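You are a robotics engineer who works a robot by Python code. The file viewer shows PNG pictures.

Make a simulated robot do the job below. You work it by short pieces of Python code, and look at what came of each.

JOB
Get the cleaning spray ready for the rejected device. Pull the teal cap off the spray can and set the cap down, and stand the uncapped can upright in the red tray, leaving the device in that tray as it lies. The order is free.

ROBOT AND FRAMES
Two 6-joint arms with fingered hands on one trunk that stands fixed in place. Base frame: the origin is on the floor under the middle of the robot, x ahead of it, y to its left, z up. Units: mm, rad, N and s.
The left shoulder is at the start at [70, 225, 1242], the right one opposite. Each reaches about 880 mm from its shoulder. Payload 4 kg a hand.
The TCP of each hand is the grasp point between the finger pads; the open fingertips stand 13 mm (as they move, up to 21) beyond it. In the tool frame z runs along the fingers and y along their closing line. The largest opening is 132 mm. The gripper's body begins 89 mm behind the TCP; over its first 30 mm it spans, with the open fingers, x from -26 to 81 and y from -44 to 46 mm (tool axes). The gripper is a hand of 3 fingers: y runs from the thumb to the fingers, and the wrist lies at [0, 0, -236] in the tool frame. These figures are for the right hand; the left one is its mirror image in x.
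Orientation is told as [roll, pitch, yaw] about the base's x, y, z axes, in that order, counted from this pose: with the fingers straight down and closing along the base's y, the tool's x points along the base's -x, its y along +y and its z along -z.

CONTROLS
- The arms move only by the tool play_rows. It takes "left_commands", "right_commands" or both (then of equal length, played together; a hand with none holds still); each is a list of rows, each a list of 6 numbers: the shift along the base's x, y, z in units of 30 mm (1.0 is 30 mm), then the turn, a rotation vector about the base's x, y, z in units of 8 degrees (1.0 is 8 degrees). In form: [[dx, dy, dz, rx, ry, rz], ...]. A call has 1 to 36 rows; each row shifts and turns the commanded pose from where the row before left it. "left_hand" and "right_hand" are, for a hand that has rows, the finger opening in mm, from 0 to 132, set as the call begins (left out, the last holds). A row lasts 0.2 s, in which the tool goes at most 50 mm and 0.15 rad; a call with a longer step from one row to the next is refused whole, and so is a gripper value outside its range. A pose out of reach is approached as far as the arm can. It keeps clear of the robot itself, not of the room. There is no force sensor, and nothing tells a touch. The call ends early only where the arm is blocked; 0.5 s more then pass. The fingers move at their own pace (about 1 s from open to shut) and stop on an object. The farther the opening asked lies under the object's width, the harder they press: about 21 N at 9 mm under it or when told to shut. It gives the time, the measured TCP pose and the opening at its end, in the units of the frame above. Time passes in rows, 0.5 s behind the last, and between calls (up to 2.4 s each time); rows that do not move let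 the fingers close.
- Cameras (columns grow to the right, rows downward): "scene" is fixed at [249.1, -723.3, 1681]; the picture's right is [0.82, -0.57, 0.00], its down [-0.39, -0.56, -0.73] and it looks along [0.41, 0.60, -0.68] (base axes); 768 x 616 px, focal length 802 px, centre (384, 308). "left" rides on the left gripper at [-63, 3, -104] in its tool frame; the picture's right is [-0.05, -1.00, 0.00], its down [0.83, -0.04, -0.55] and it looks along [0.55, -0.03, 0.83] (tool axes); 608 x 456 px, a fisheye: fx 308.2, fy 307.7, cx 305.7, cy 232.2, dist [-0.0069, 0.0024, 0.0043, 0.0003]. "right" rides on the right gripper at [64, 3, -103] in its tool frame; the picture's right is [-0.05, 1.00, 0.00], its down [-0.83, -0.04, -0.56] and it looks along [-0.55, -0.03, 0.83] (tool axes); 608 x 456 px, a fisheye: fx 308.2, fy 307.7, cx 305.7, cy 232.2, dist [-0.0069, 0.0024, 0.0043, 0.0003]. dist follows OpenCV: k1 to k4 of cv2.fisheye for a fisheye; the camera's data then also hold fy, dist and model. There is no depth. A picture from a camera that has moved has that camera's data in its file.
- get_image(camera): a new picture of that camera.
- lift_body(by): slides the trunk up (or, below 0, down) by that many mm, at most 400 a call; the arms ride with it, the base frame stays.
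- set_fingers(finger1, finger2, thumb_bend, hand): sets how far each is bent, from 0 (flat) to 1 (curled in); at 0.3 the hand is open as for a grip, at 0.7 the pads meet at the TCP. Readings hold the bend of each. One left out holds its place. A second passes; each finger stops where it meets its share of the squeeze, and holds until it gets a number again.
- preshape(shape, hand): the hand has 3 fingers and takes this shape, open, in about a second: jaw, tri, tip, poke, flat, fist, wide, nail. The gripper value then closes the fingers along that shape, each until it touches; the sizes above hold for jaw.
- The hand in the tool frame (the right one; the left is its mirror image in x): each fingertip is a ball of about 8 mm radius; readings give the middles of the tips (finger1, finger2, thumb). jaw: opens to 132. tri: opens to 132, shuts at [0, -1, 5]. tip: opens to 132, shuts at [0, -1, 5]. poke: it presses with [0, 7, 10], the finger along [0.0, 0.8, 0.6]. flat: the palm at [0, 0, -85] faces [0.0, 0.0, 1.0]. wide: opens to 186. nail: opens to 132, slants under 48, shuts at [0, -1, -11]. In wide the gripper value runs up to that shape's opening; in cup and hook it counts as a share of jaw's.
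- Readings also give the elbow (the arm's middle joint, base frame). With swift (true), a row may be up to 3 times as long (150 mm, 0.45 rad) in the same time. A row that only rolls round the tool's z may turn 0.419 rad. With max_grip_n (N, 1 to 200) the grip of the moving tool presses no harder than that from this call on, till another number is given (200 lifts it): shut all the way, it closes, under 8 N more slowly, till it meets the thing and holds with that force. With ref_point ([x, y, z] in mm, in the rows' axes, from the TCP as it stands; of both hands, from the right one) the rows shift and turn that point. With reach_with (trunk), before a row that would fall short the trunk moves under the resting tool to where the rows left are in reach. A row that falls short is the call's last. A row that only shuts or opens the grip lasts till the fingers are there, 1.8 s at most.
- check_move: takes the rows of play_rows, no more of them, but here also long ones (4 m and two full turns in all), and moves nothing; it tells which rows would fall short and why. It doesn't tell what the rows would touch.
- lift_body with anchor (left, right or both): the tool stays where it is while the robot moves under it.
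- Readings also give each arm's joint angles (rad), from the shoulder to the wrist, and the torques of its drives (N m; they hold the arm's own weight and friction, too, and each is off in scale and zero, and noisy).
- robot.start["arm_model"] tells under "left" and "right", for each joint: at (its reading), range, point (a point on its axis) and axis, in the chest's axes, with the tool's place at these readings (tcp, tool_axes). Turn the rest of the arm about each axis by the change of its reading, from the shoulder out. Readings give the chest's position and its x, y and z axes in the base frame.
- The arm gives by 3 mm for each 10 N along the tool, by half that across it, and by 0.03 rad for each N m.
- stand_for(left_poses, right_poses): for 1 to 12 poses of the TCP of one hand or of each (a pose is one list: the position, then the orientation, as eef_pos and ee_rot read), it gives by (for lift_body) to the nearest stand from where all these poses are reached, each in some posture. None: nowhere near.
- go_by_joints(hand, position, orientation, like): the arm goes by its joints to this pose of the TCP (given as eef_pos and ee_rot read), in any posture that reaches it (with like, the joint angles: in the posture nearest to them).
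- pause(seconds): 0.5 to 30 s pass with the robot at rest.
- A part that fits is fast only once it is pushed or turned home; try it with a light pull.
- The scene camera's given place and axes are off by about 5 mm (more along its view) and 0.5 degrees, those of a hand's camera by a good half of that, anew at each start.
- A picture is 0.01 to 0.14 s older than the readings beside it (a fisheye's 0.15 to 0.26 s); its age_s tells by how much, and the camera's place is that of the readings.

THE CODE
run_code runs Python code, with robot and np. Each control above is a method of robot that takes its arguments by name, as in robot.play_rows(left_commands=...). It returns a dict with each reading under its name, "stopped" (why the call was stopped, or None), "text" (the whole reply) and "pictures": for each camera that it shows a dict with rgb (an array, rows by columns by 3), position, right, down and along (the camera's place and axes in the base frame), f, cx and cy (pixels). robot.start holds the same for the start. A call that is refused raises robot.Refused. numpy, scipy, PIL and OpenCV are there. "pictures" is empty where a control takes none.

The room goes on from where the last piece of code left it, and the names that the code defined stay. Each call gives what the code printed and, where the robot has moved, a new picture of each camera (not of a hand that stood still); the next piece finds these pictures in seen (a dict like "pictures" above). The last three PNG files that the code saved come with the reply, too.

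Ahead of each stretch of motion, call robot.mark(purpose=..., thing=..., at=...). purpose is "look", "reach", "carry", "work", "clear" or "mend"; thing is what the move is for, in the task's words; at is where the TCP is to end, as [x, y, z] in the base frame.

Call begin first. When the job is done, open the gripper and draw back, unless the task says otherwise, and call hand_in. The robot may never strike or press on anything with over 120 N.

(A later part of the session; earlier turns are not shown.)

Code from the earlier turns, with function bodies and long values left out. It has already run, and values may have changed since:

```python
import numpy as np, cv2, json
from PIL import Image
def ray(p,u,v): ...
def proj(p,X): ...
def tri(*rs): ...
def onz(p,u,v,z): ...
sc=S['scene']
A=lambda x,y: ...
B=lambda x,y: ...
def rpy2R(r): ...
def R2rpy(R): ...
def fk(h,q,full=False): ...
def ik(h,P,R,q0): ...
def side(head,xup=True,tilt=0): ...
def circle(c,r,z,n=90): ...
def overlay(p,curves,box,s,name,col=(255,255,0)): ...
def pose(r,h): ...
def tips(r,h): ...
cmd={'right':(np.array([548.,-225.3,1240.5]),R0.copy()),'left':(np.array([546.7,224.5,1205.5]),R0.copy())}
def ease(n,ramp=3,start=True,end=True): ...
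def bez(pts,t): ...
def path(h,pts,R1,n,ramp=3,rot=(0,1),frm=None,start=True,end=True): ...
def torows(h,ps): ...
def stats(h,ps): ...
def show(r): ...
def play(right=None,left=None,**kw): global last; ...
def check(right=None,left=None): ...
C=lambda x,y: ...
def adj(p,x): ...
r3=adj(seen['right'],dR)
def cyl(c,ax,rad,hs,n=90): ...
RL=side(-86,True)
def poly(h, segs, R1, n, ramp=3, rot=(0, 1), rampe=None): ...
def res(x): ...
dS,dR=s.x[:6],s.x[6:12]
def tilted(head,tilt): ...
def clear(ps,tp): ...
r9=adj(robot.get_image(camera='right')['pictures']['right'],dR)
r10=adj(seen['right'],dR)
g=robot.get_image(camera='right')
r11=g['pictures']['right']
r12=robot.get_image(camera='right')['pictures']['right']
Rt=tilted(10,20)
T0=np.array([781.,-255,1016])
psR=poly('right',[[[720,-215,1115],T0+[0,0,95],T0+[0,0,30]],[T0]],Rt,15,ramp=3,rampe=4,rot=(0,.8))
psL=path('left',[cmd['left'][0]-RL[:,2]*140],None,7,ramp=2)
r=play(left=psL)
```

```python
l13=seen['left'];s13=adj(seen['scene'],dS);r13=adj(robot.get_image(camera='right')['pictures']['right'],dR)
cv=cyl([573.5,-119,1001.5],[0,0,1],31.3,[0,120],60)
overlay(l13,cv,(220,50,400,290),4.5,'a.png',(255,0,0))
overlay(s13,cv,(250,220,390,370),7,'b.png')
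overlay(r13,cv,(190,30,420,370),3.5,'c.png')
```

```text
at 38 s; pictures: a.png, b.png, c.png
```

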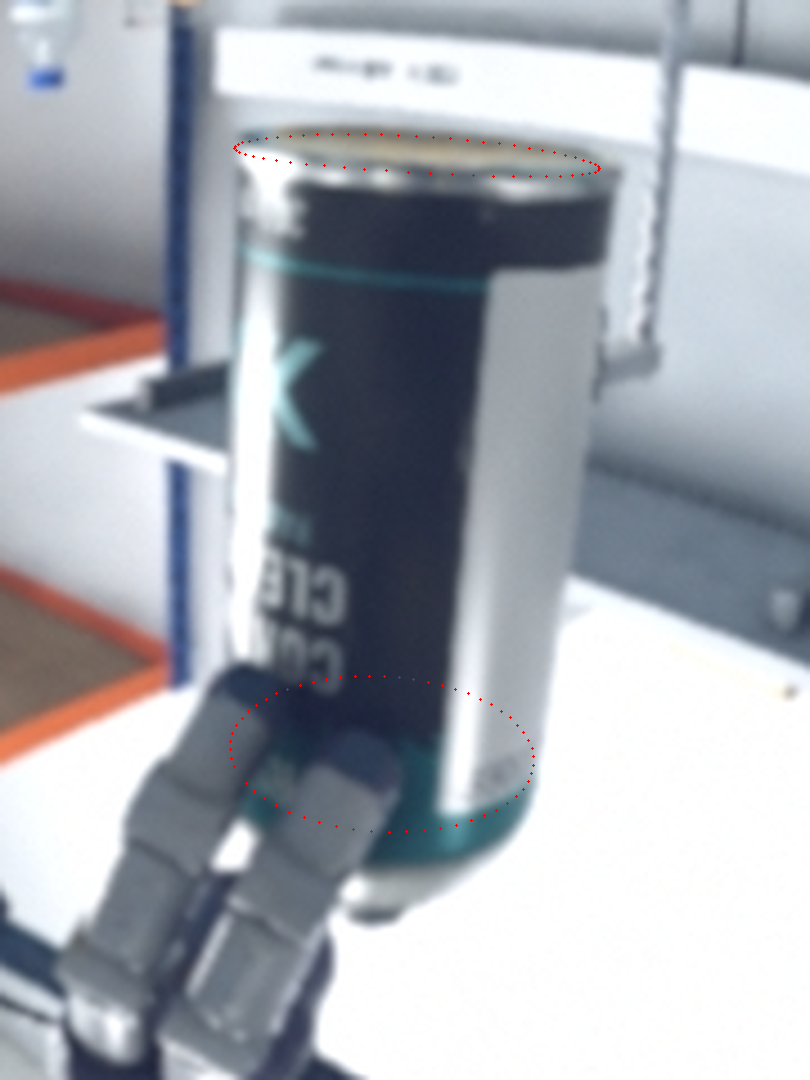

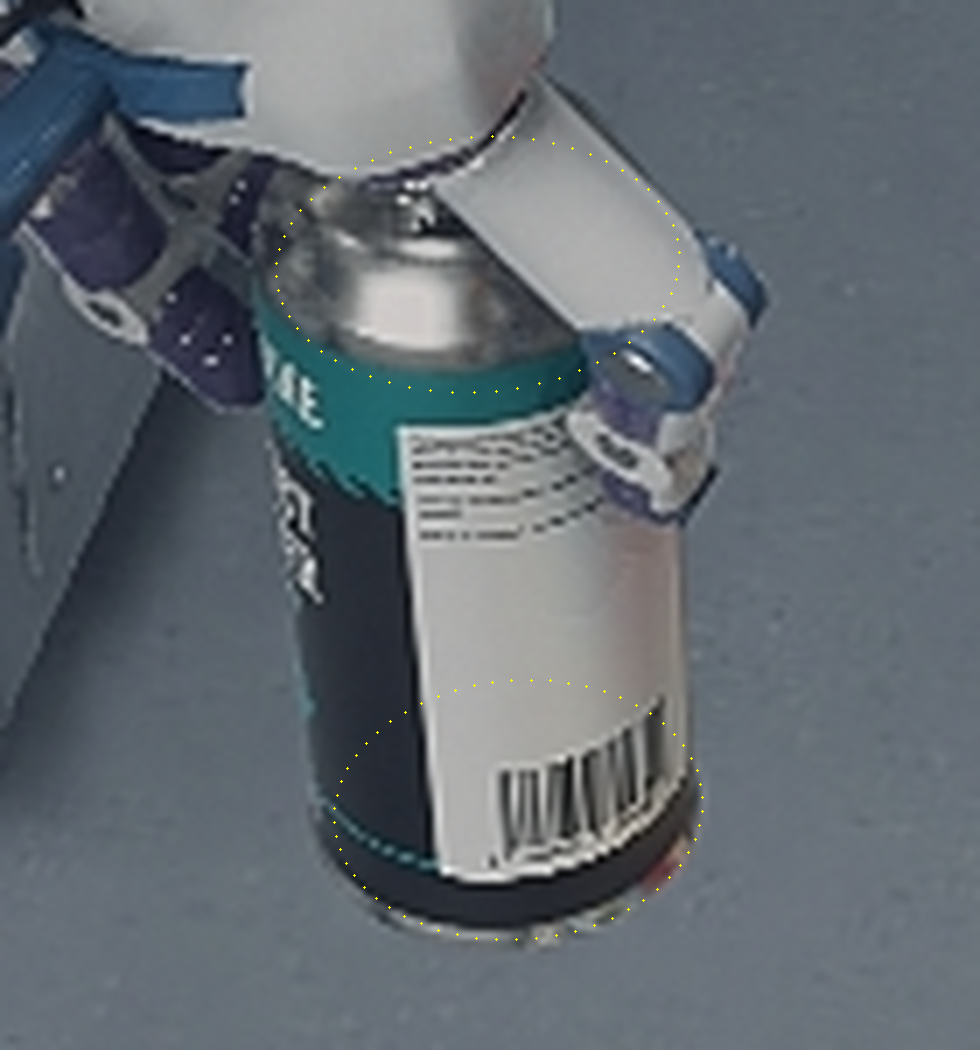

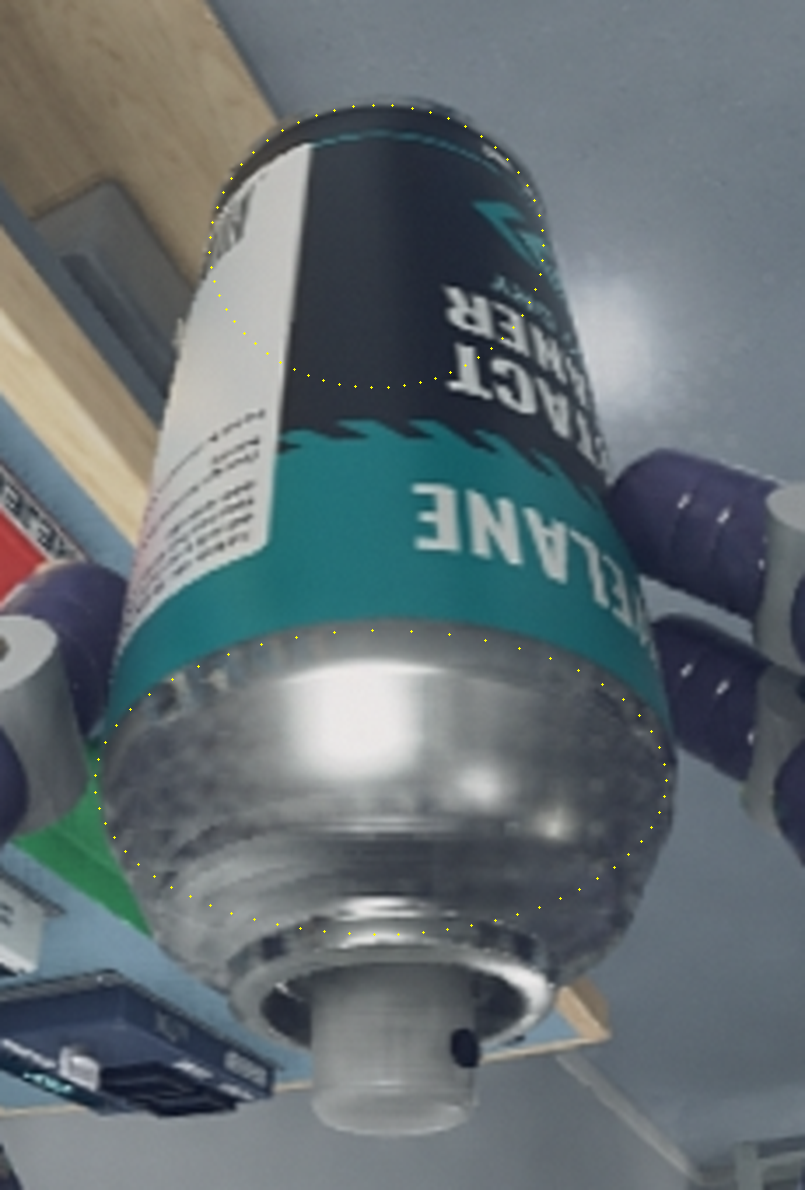

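```python
robot.mark(purpose='carry',thing='uncapped spray can, into the red tray',at=[778,-255,1005])
r=play(right=psR);print([l for l in r['text'].split('\n') if 'short' in l])
s14=adj(robot.get_image(camera='scene')['pictures']['scene'],dS);r14=adj(robot.get_image(camera='right')['pictures']['right'],dR)
l14=robot.get_image(camera='left')['pictures']['left']
P,R=pose(r,'right');c=P+[5,-2,-106.5];print(c)
cv=[circle(c,31.3,z,60) for z in (c[2],899)]
overlay(s14,cv,(440,230,620,450),5,'a.png')
overlay(r14,cv,(130,0,480,300),3.5,'b.png')
```

```text
t 42.6 stopped None
left [560.3, 19.9, 1039.3] [-0.325, 1.571, 1.319] w 99.0 tips [[-12.6, 58.7, 4.7], [11.5, 58.3, 4.8], [0.1, -58.6, 4.1]] q [1.957, 0.093, 0.0, 1.581, 1.543, -1.545, 1.925] tq [17.26, 0.33, 0.78, -2.57, 0.36, -0.79, 0.07]
   err [-1.2 -1.3 -0.2] [-0.   0.   0.2]
right [776.8, -255.4, 1015.9] [-0.001, -0.338, 0.175] w 56.7 tips [[12.2, 32.0, 4.9], [-12.5, 33.7, 4.7], [0.1, -41.2, 3.3]] q [2.016, 0.077, 0.0, 0.859, 0.066, -0.806, -1.859] tq [22.09, -0.49, 0.85, -7.8, 0.22, 0.65, -0.08]
   err [-4.2 -0.4 -0.1] [-0.2  0.6  0. ]
[]
[ 781.8 -257.4  909.4]
at 43 s; pictures: scene, right, left, a.png, b.png
```

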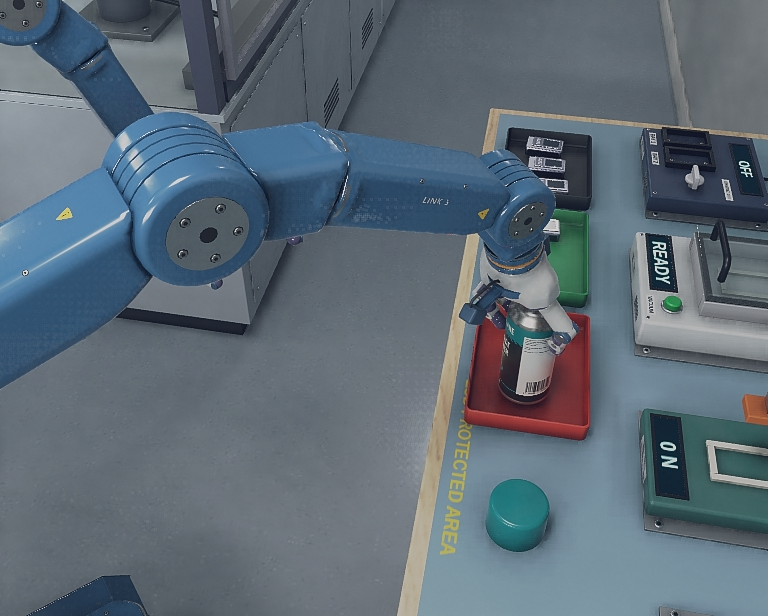

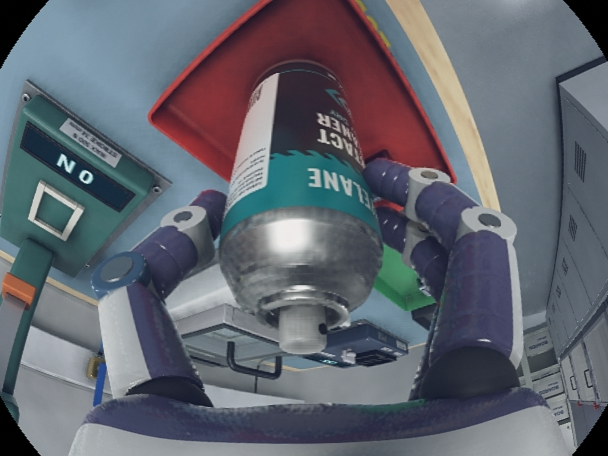

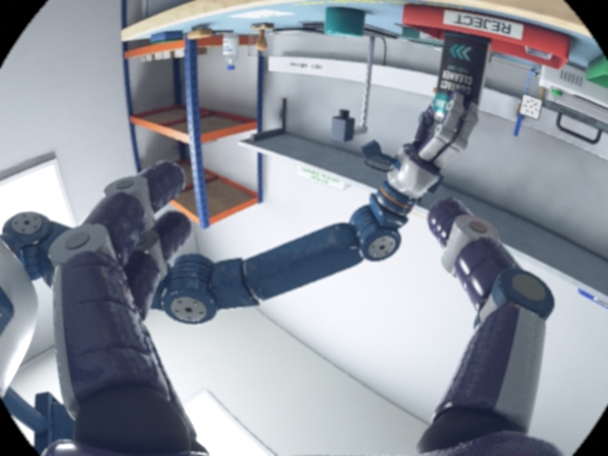

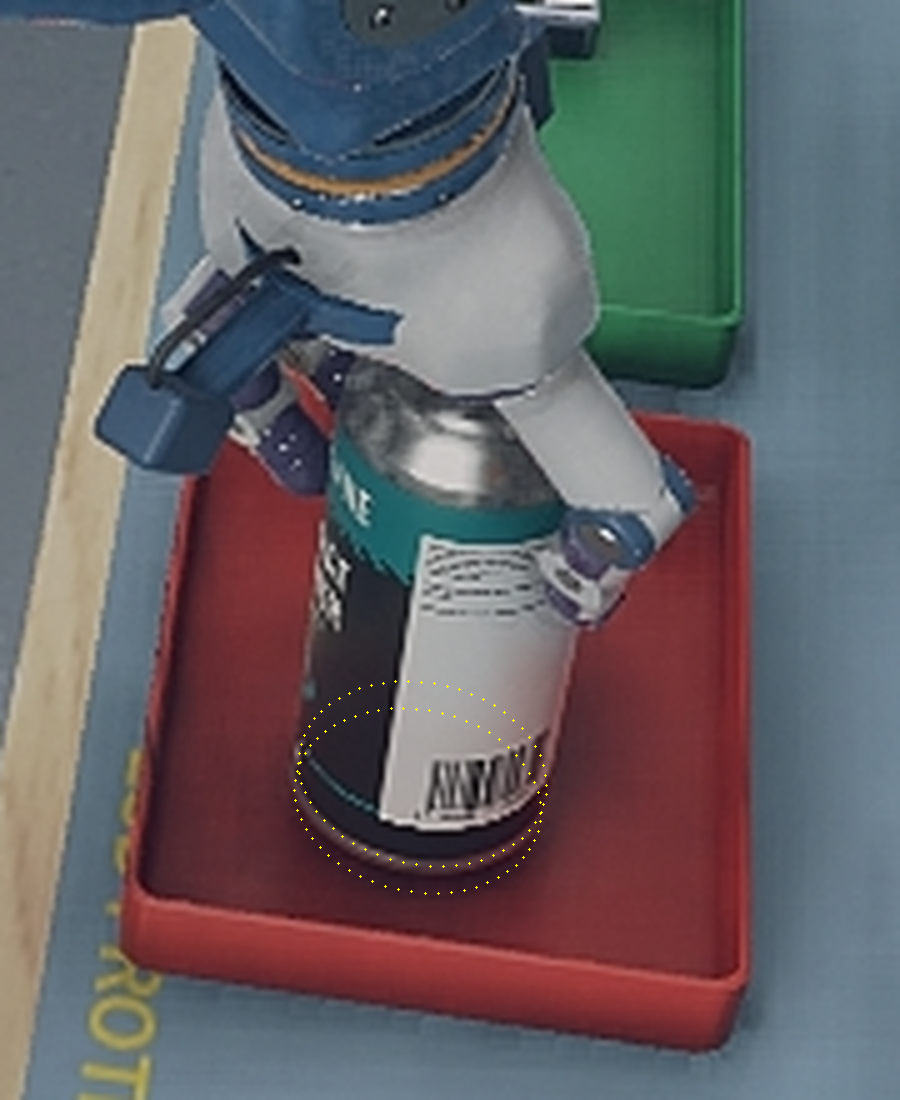

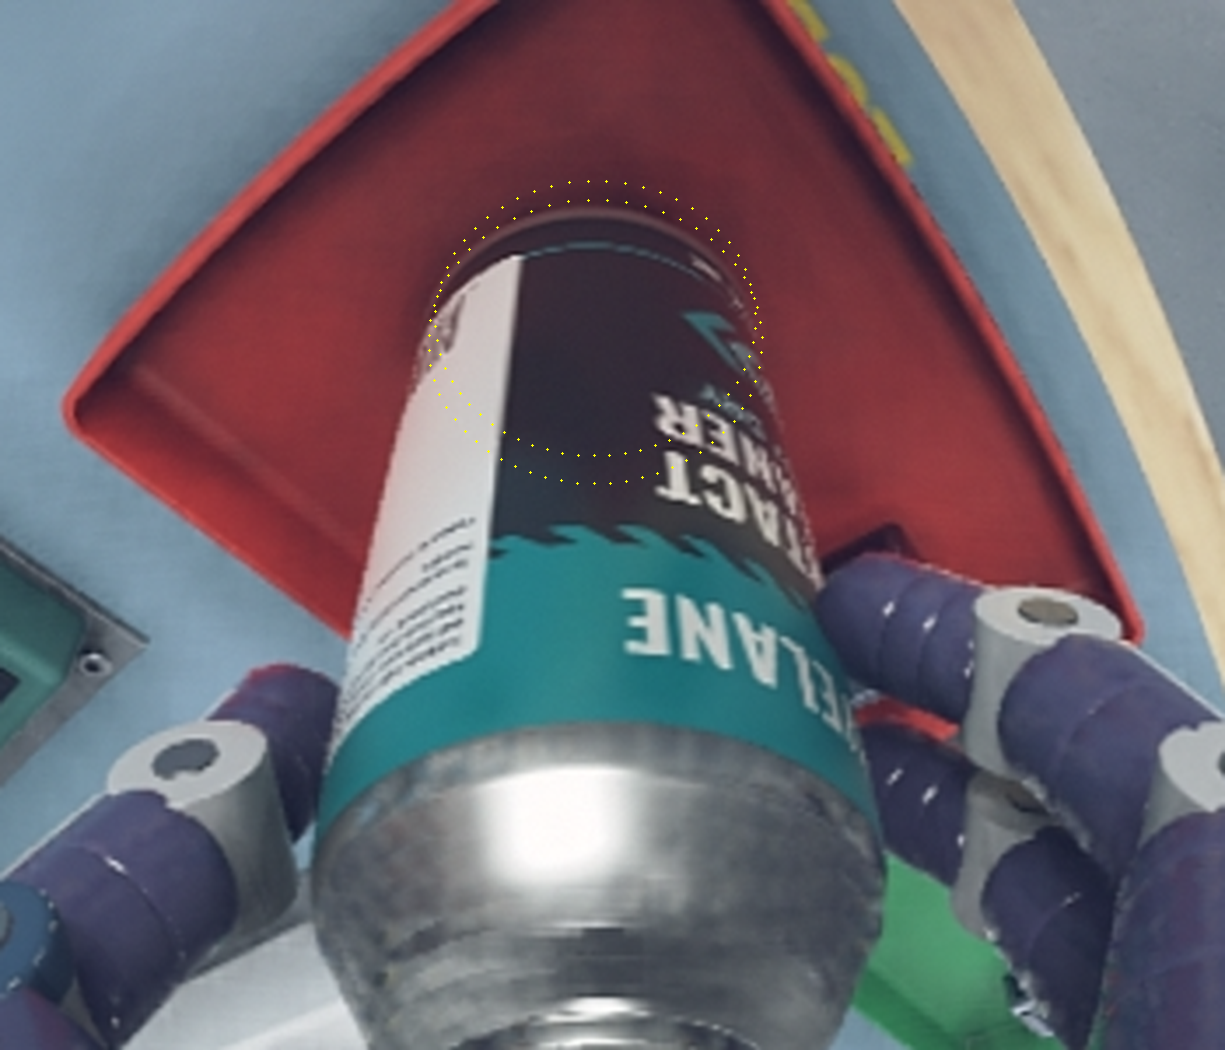

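```python
robot.mark(purpose='carry',thing='uncapped spray can, into the red tray',at=[777,-255,1005])
ps=path('right',[[781,-255,1003.5]],None,3,ramp=1)
r=play(right=ps)
```

```text
t 43.6 stopped None
left [559.5, 21.4, 1039.5] [-1.133, 1.571, 0.508] w 99.0 tips [[-12.6, 58.7, 4.7], [11.5, 58.3, 4.8], [0.1, -58.6, 4.1]] q [1.955, 0.093, 0.0, 1.581, 1.545, -1.545, 1.925] tq [17.39, 0.17, 0.71, -2.2, 0.39, -0.8, 0.15]
   err [-2.   0.2  0. ] [-0.  0.  0.]
right [779.7, -255.3, 1007.8] [0.005, -0.343, 0.172] w 56.7 tips [[12.2, 32.0, 4.9], [-12.5, 33.7, 4.7], [0.1, -41.2, 3.3]] q [1.99, 0.08, 0.0, 0.834, 0.077, -0.806, -1.866] tq [17.85, -0.46, 0.92, -5.51, 0.12, 0.16, -0.04]
   err [-1.3 -0.3  4.3] [ 0.2  0.4 -0. ]
at 44 s; pictures: scene, right, left
```

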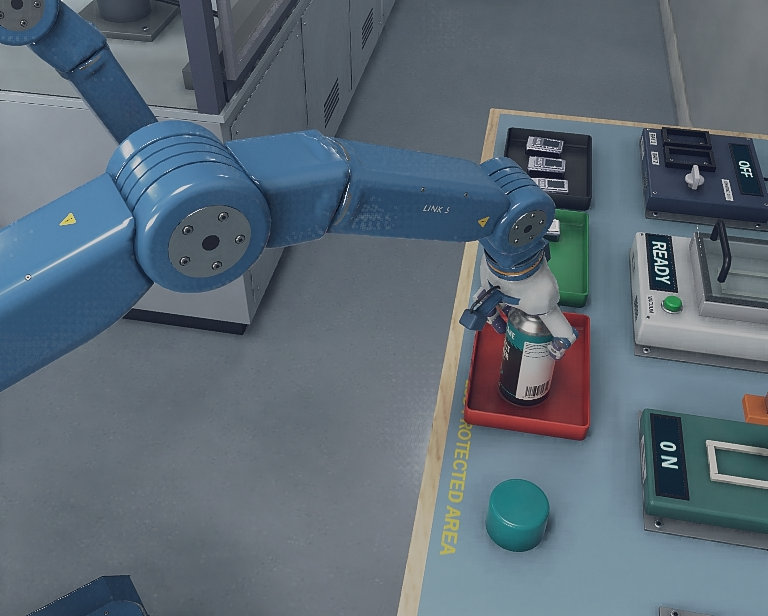

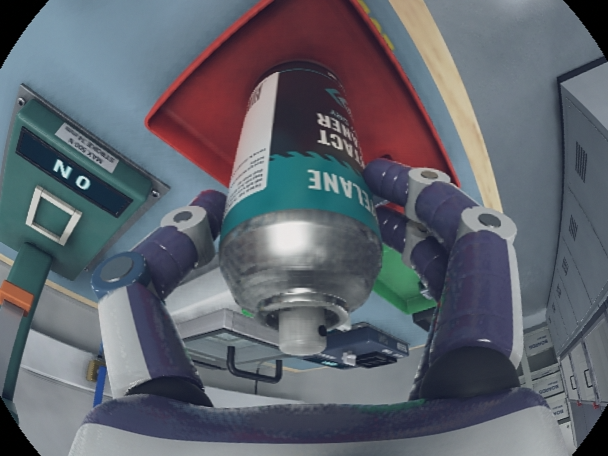

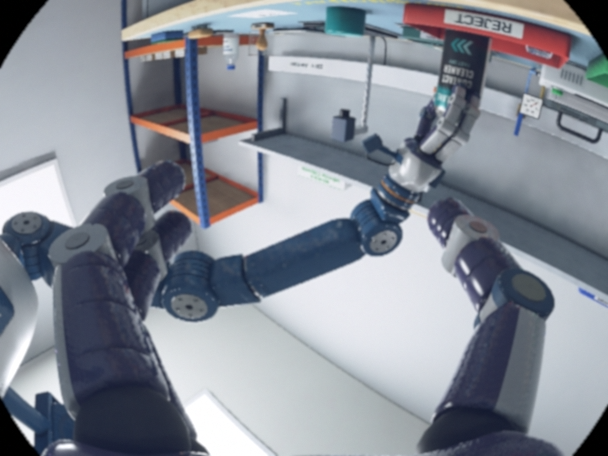

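```python
p=cmd['right'][0]
ps=path('right',[p-Rt[:,2]*110,[660,-270,1170]],None,8,ramp=2)
check(right=ps)
robot.mark(purpose='clear',thing='uncapped spray can',at=[660,-270,1170])
r=play(right=[cmd['right']],right_hand=112)
if r['right_width']>95:
    r=play(right=ps);print([l for l in r['text'].split('\n') if 'short' in l])
sF=robot.get_image(camera='scene')['pictures']['scene'];rF=robot.get_image(camera='right')['pictures']['right']
Image.fromarray(np.hstack([sc['rgb'][260:580,440:620],sF['rgb'][260:580,440:620]])).resize((1260,1120),Image.LANCZOS).save('a.png')
overlay(rF,[],(100,0,480,280),3.5,'b.png')
```

```text
(8, np.float64(36.8), np.float64(0.0))
every row is in reach
right fingertips at the last pose, as now bent (base frame): [[642.0, -240.0, 1161.0], [664.0, -234.0, 1169.0], [666.0, -310.0, 1166.0]]
t 45.9 stopped None
left [559.7, 21.4, 1039.6] [-1.181, 1.571, 0.462] w 99.0 tips [[-12.6, 58.7, 4.7], [11.5, 58.3, 4.8], [0.1, -58.6, 4.1]] q [1.955, 0.093, 0.0, 1.581, 1.543, -1.545, 1.925] tq [17.27, 0.21, 0.8, -2.61, 0.38, -0.81, 0.1]
   err [-1.8  0.2  0.1] [-0.   0.   0.1]
right [777.0, -255.4, 1003.0] [0.001, -0.337, 0.173] w 111.2 tips [[11.2, 64.3, 4.9], [-12.6, 62.8, 5.4], [-0.5, -65.7, 3.9]] q [1.986, 0.08, 0.0, 0.841, 0.075, -0.798, -1.866] tq [20.48, -0.57, 0.48, -6.96, 0.25, 0.42, 0.01]
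   err [-4.  -0.4 -0.5] [-0.1  0.7 -0.1]
t 47.9 stopped None
left [559.8, 21.4, 1039.5] [-1.619, 1.571, 0.023] w 99.0 tips [[-12.6, 58.7, 4.7], [11.5, 58.3, 4.8], [0.1, -58.6, 4.1]] q [1.955, 0.093, 0.0, 1.58, 1.543, -1.546, 1.925] tq [17.7, 0.34, 0.85, -2.14, 0.4, -0.74, 0.08]
   err [-1.7  0.2  0. ] [-0.   0.   0.1]
right [656.9, -270.4, 1169.9] [-0.001, -0.348, 0.174] w 111.2 tips [[11.2, 64.3, 4.9], [-12.6, 62.8, 5.4], [-0.5, -65.7, 3.9]] q [2.642, 0.159, 0.0, 1.496, -0.061, -0.785, -1.813] tq [13.97, -2.41, 0.71, -7.26, 0.13, 0.27, 0.09]
   err [-3.1 -0.4 -0.1] [-0.1  0.1 -0.1]
[]
at 48 s; pictures: scene, right, left, a.png, b.png
```

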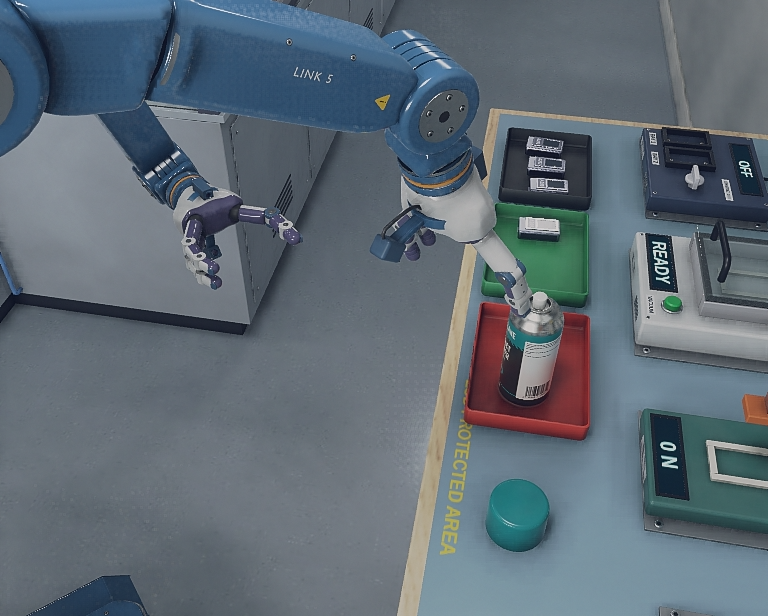

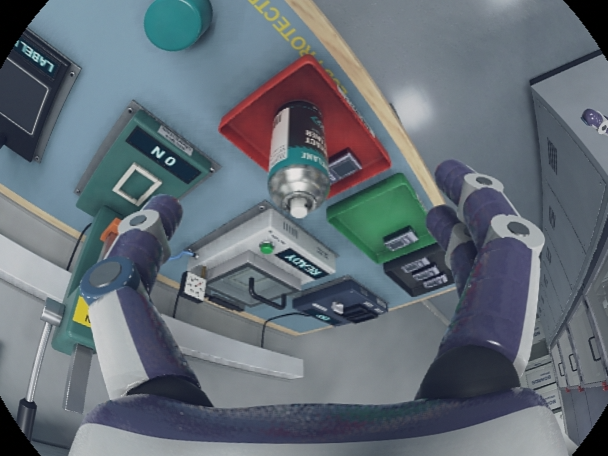

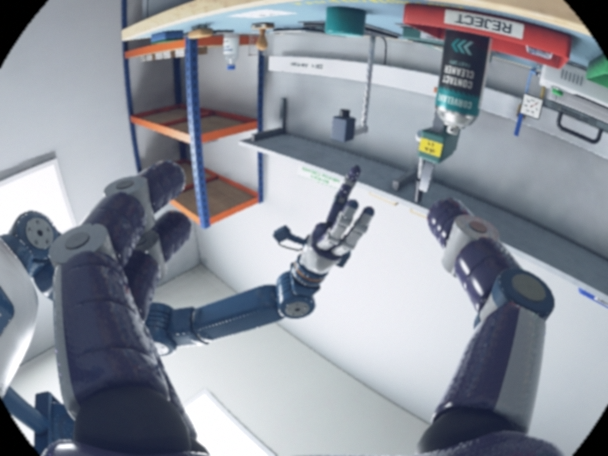

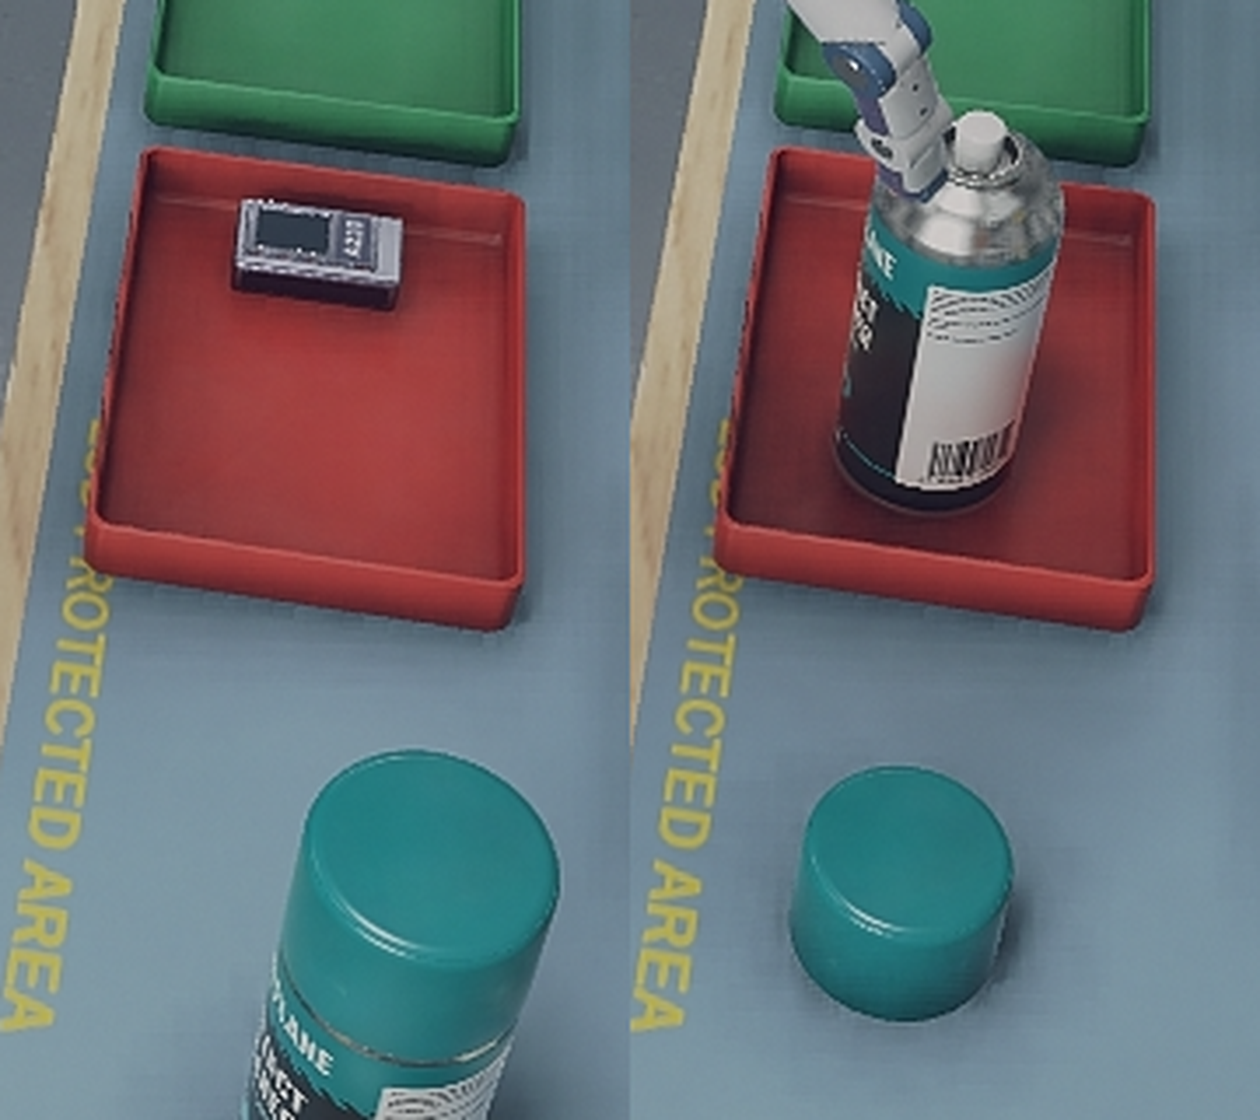

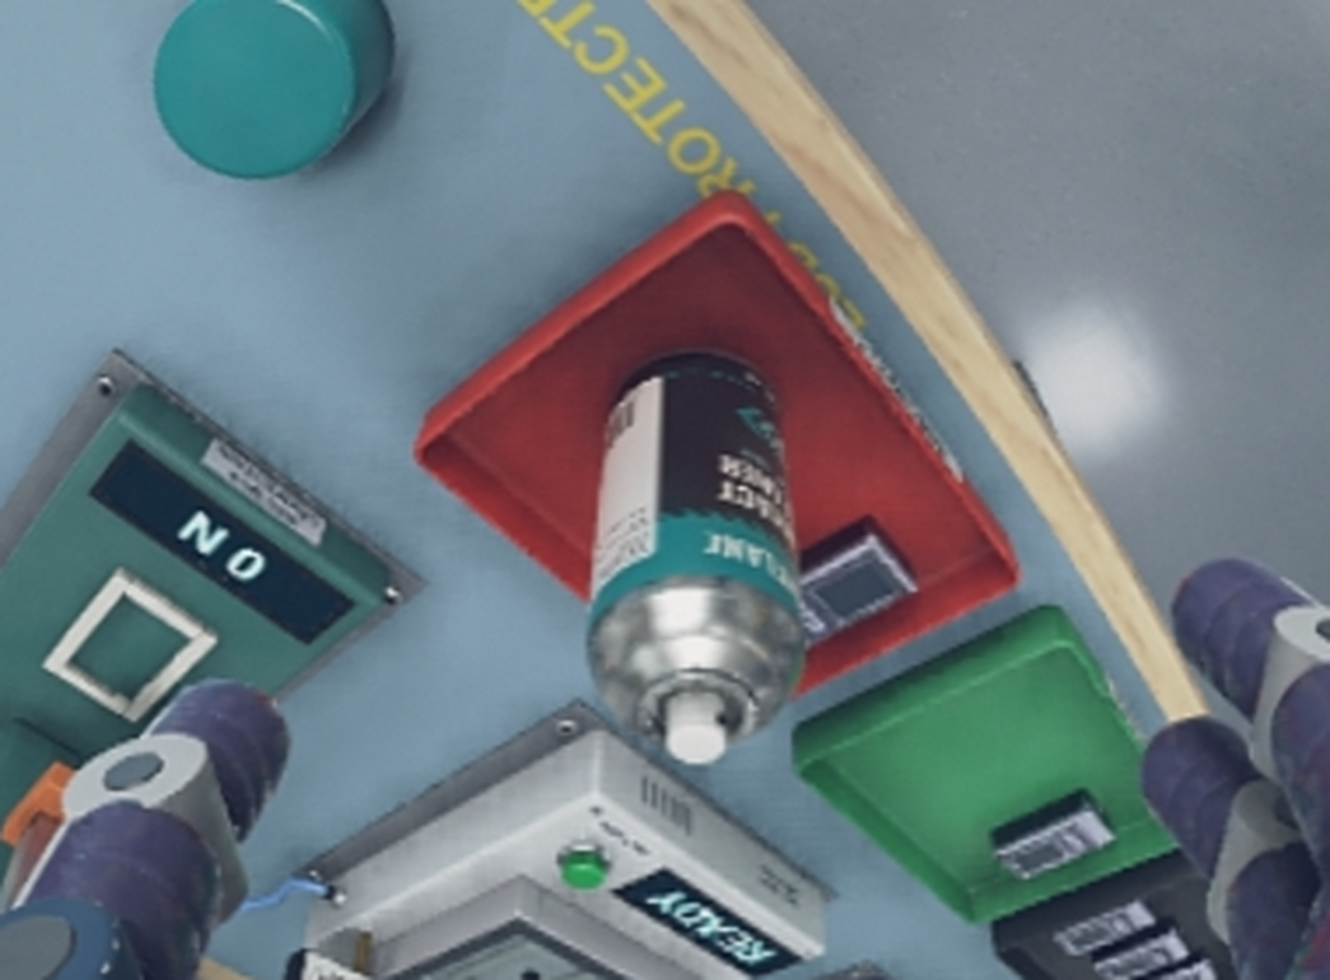

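```python
a=adj(sc,dS);b=adj(rF,dR)
K=np.array([onz(a,*A(*p),916) for p in [(328,111),(466,127),(461,187),(321,168)]])
edge=np.vstack([np.linspace(K[i],K[(i+1)%4],15) for i in range(4)])
overlay(b,[edge]+[circle((783,-257),31.3,z,60) for z in(900,1021)],(250,80,400,230),7,'a.png')
```

```text
at 48 s; pictures: a.png
```

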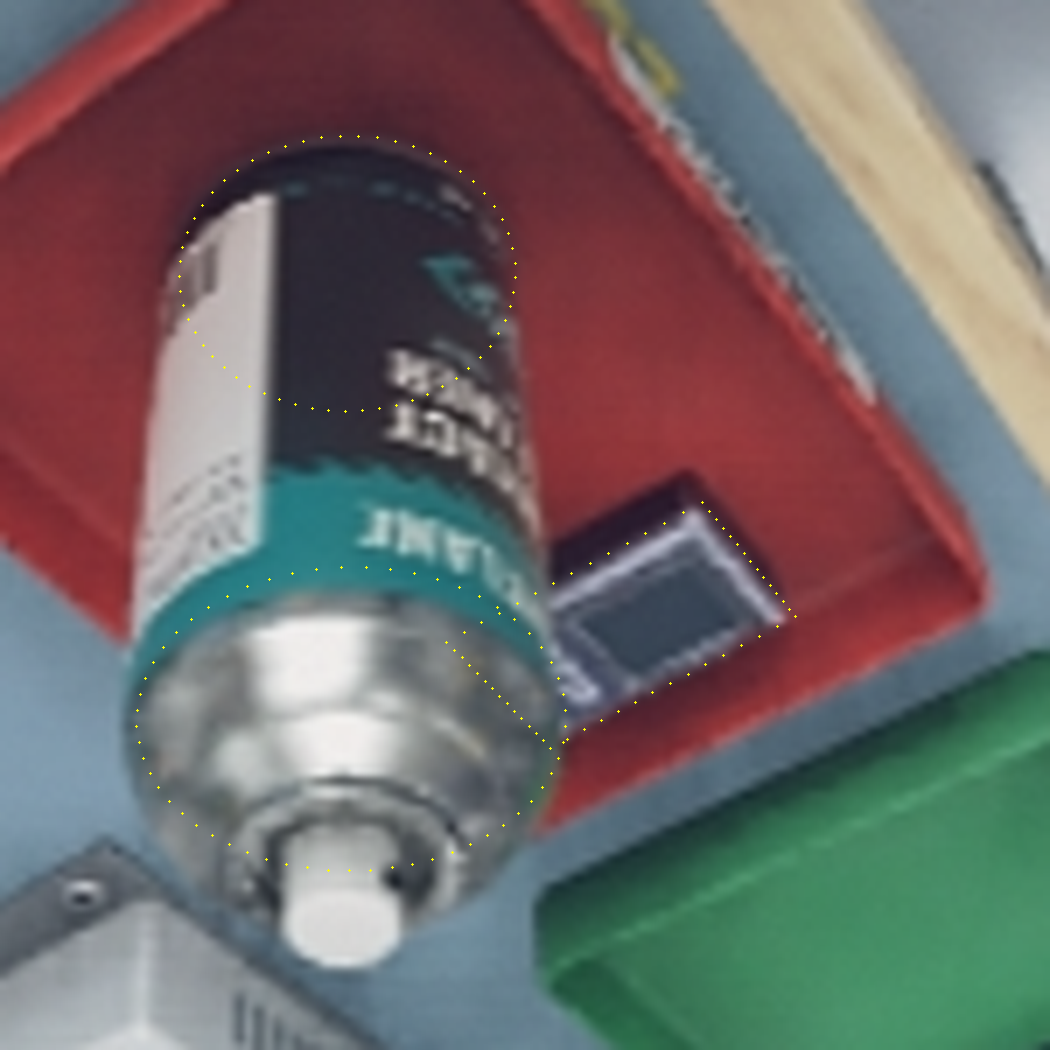

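Request:
hand_in()

```text
Handed in.
```

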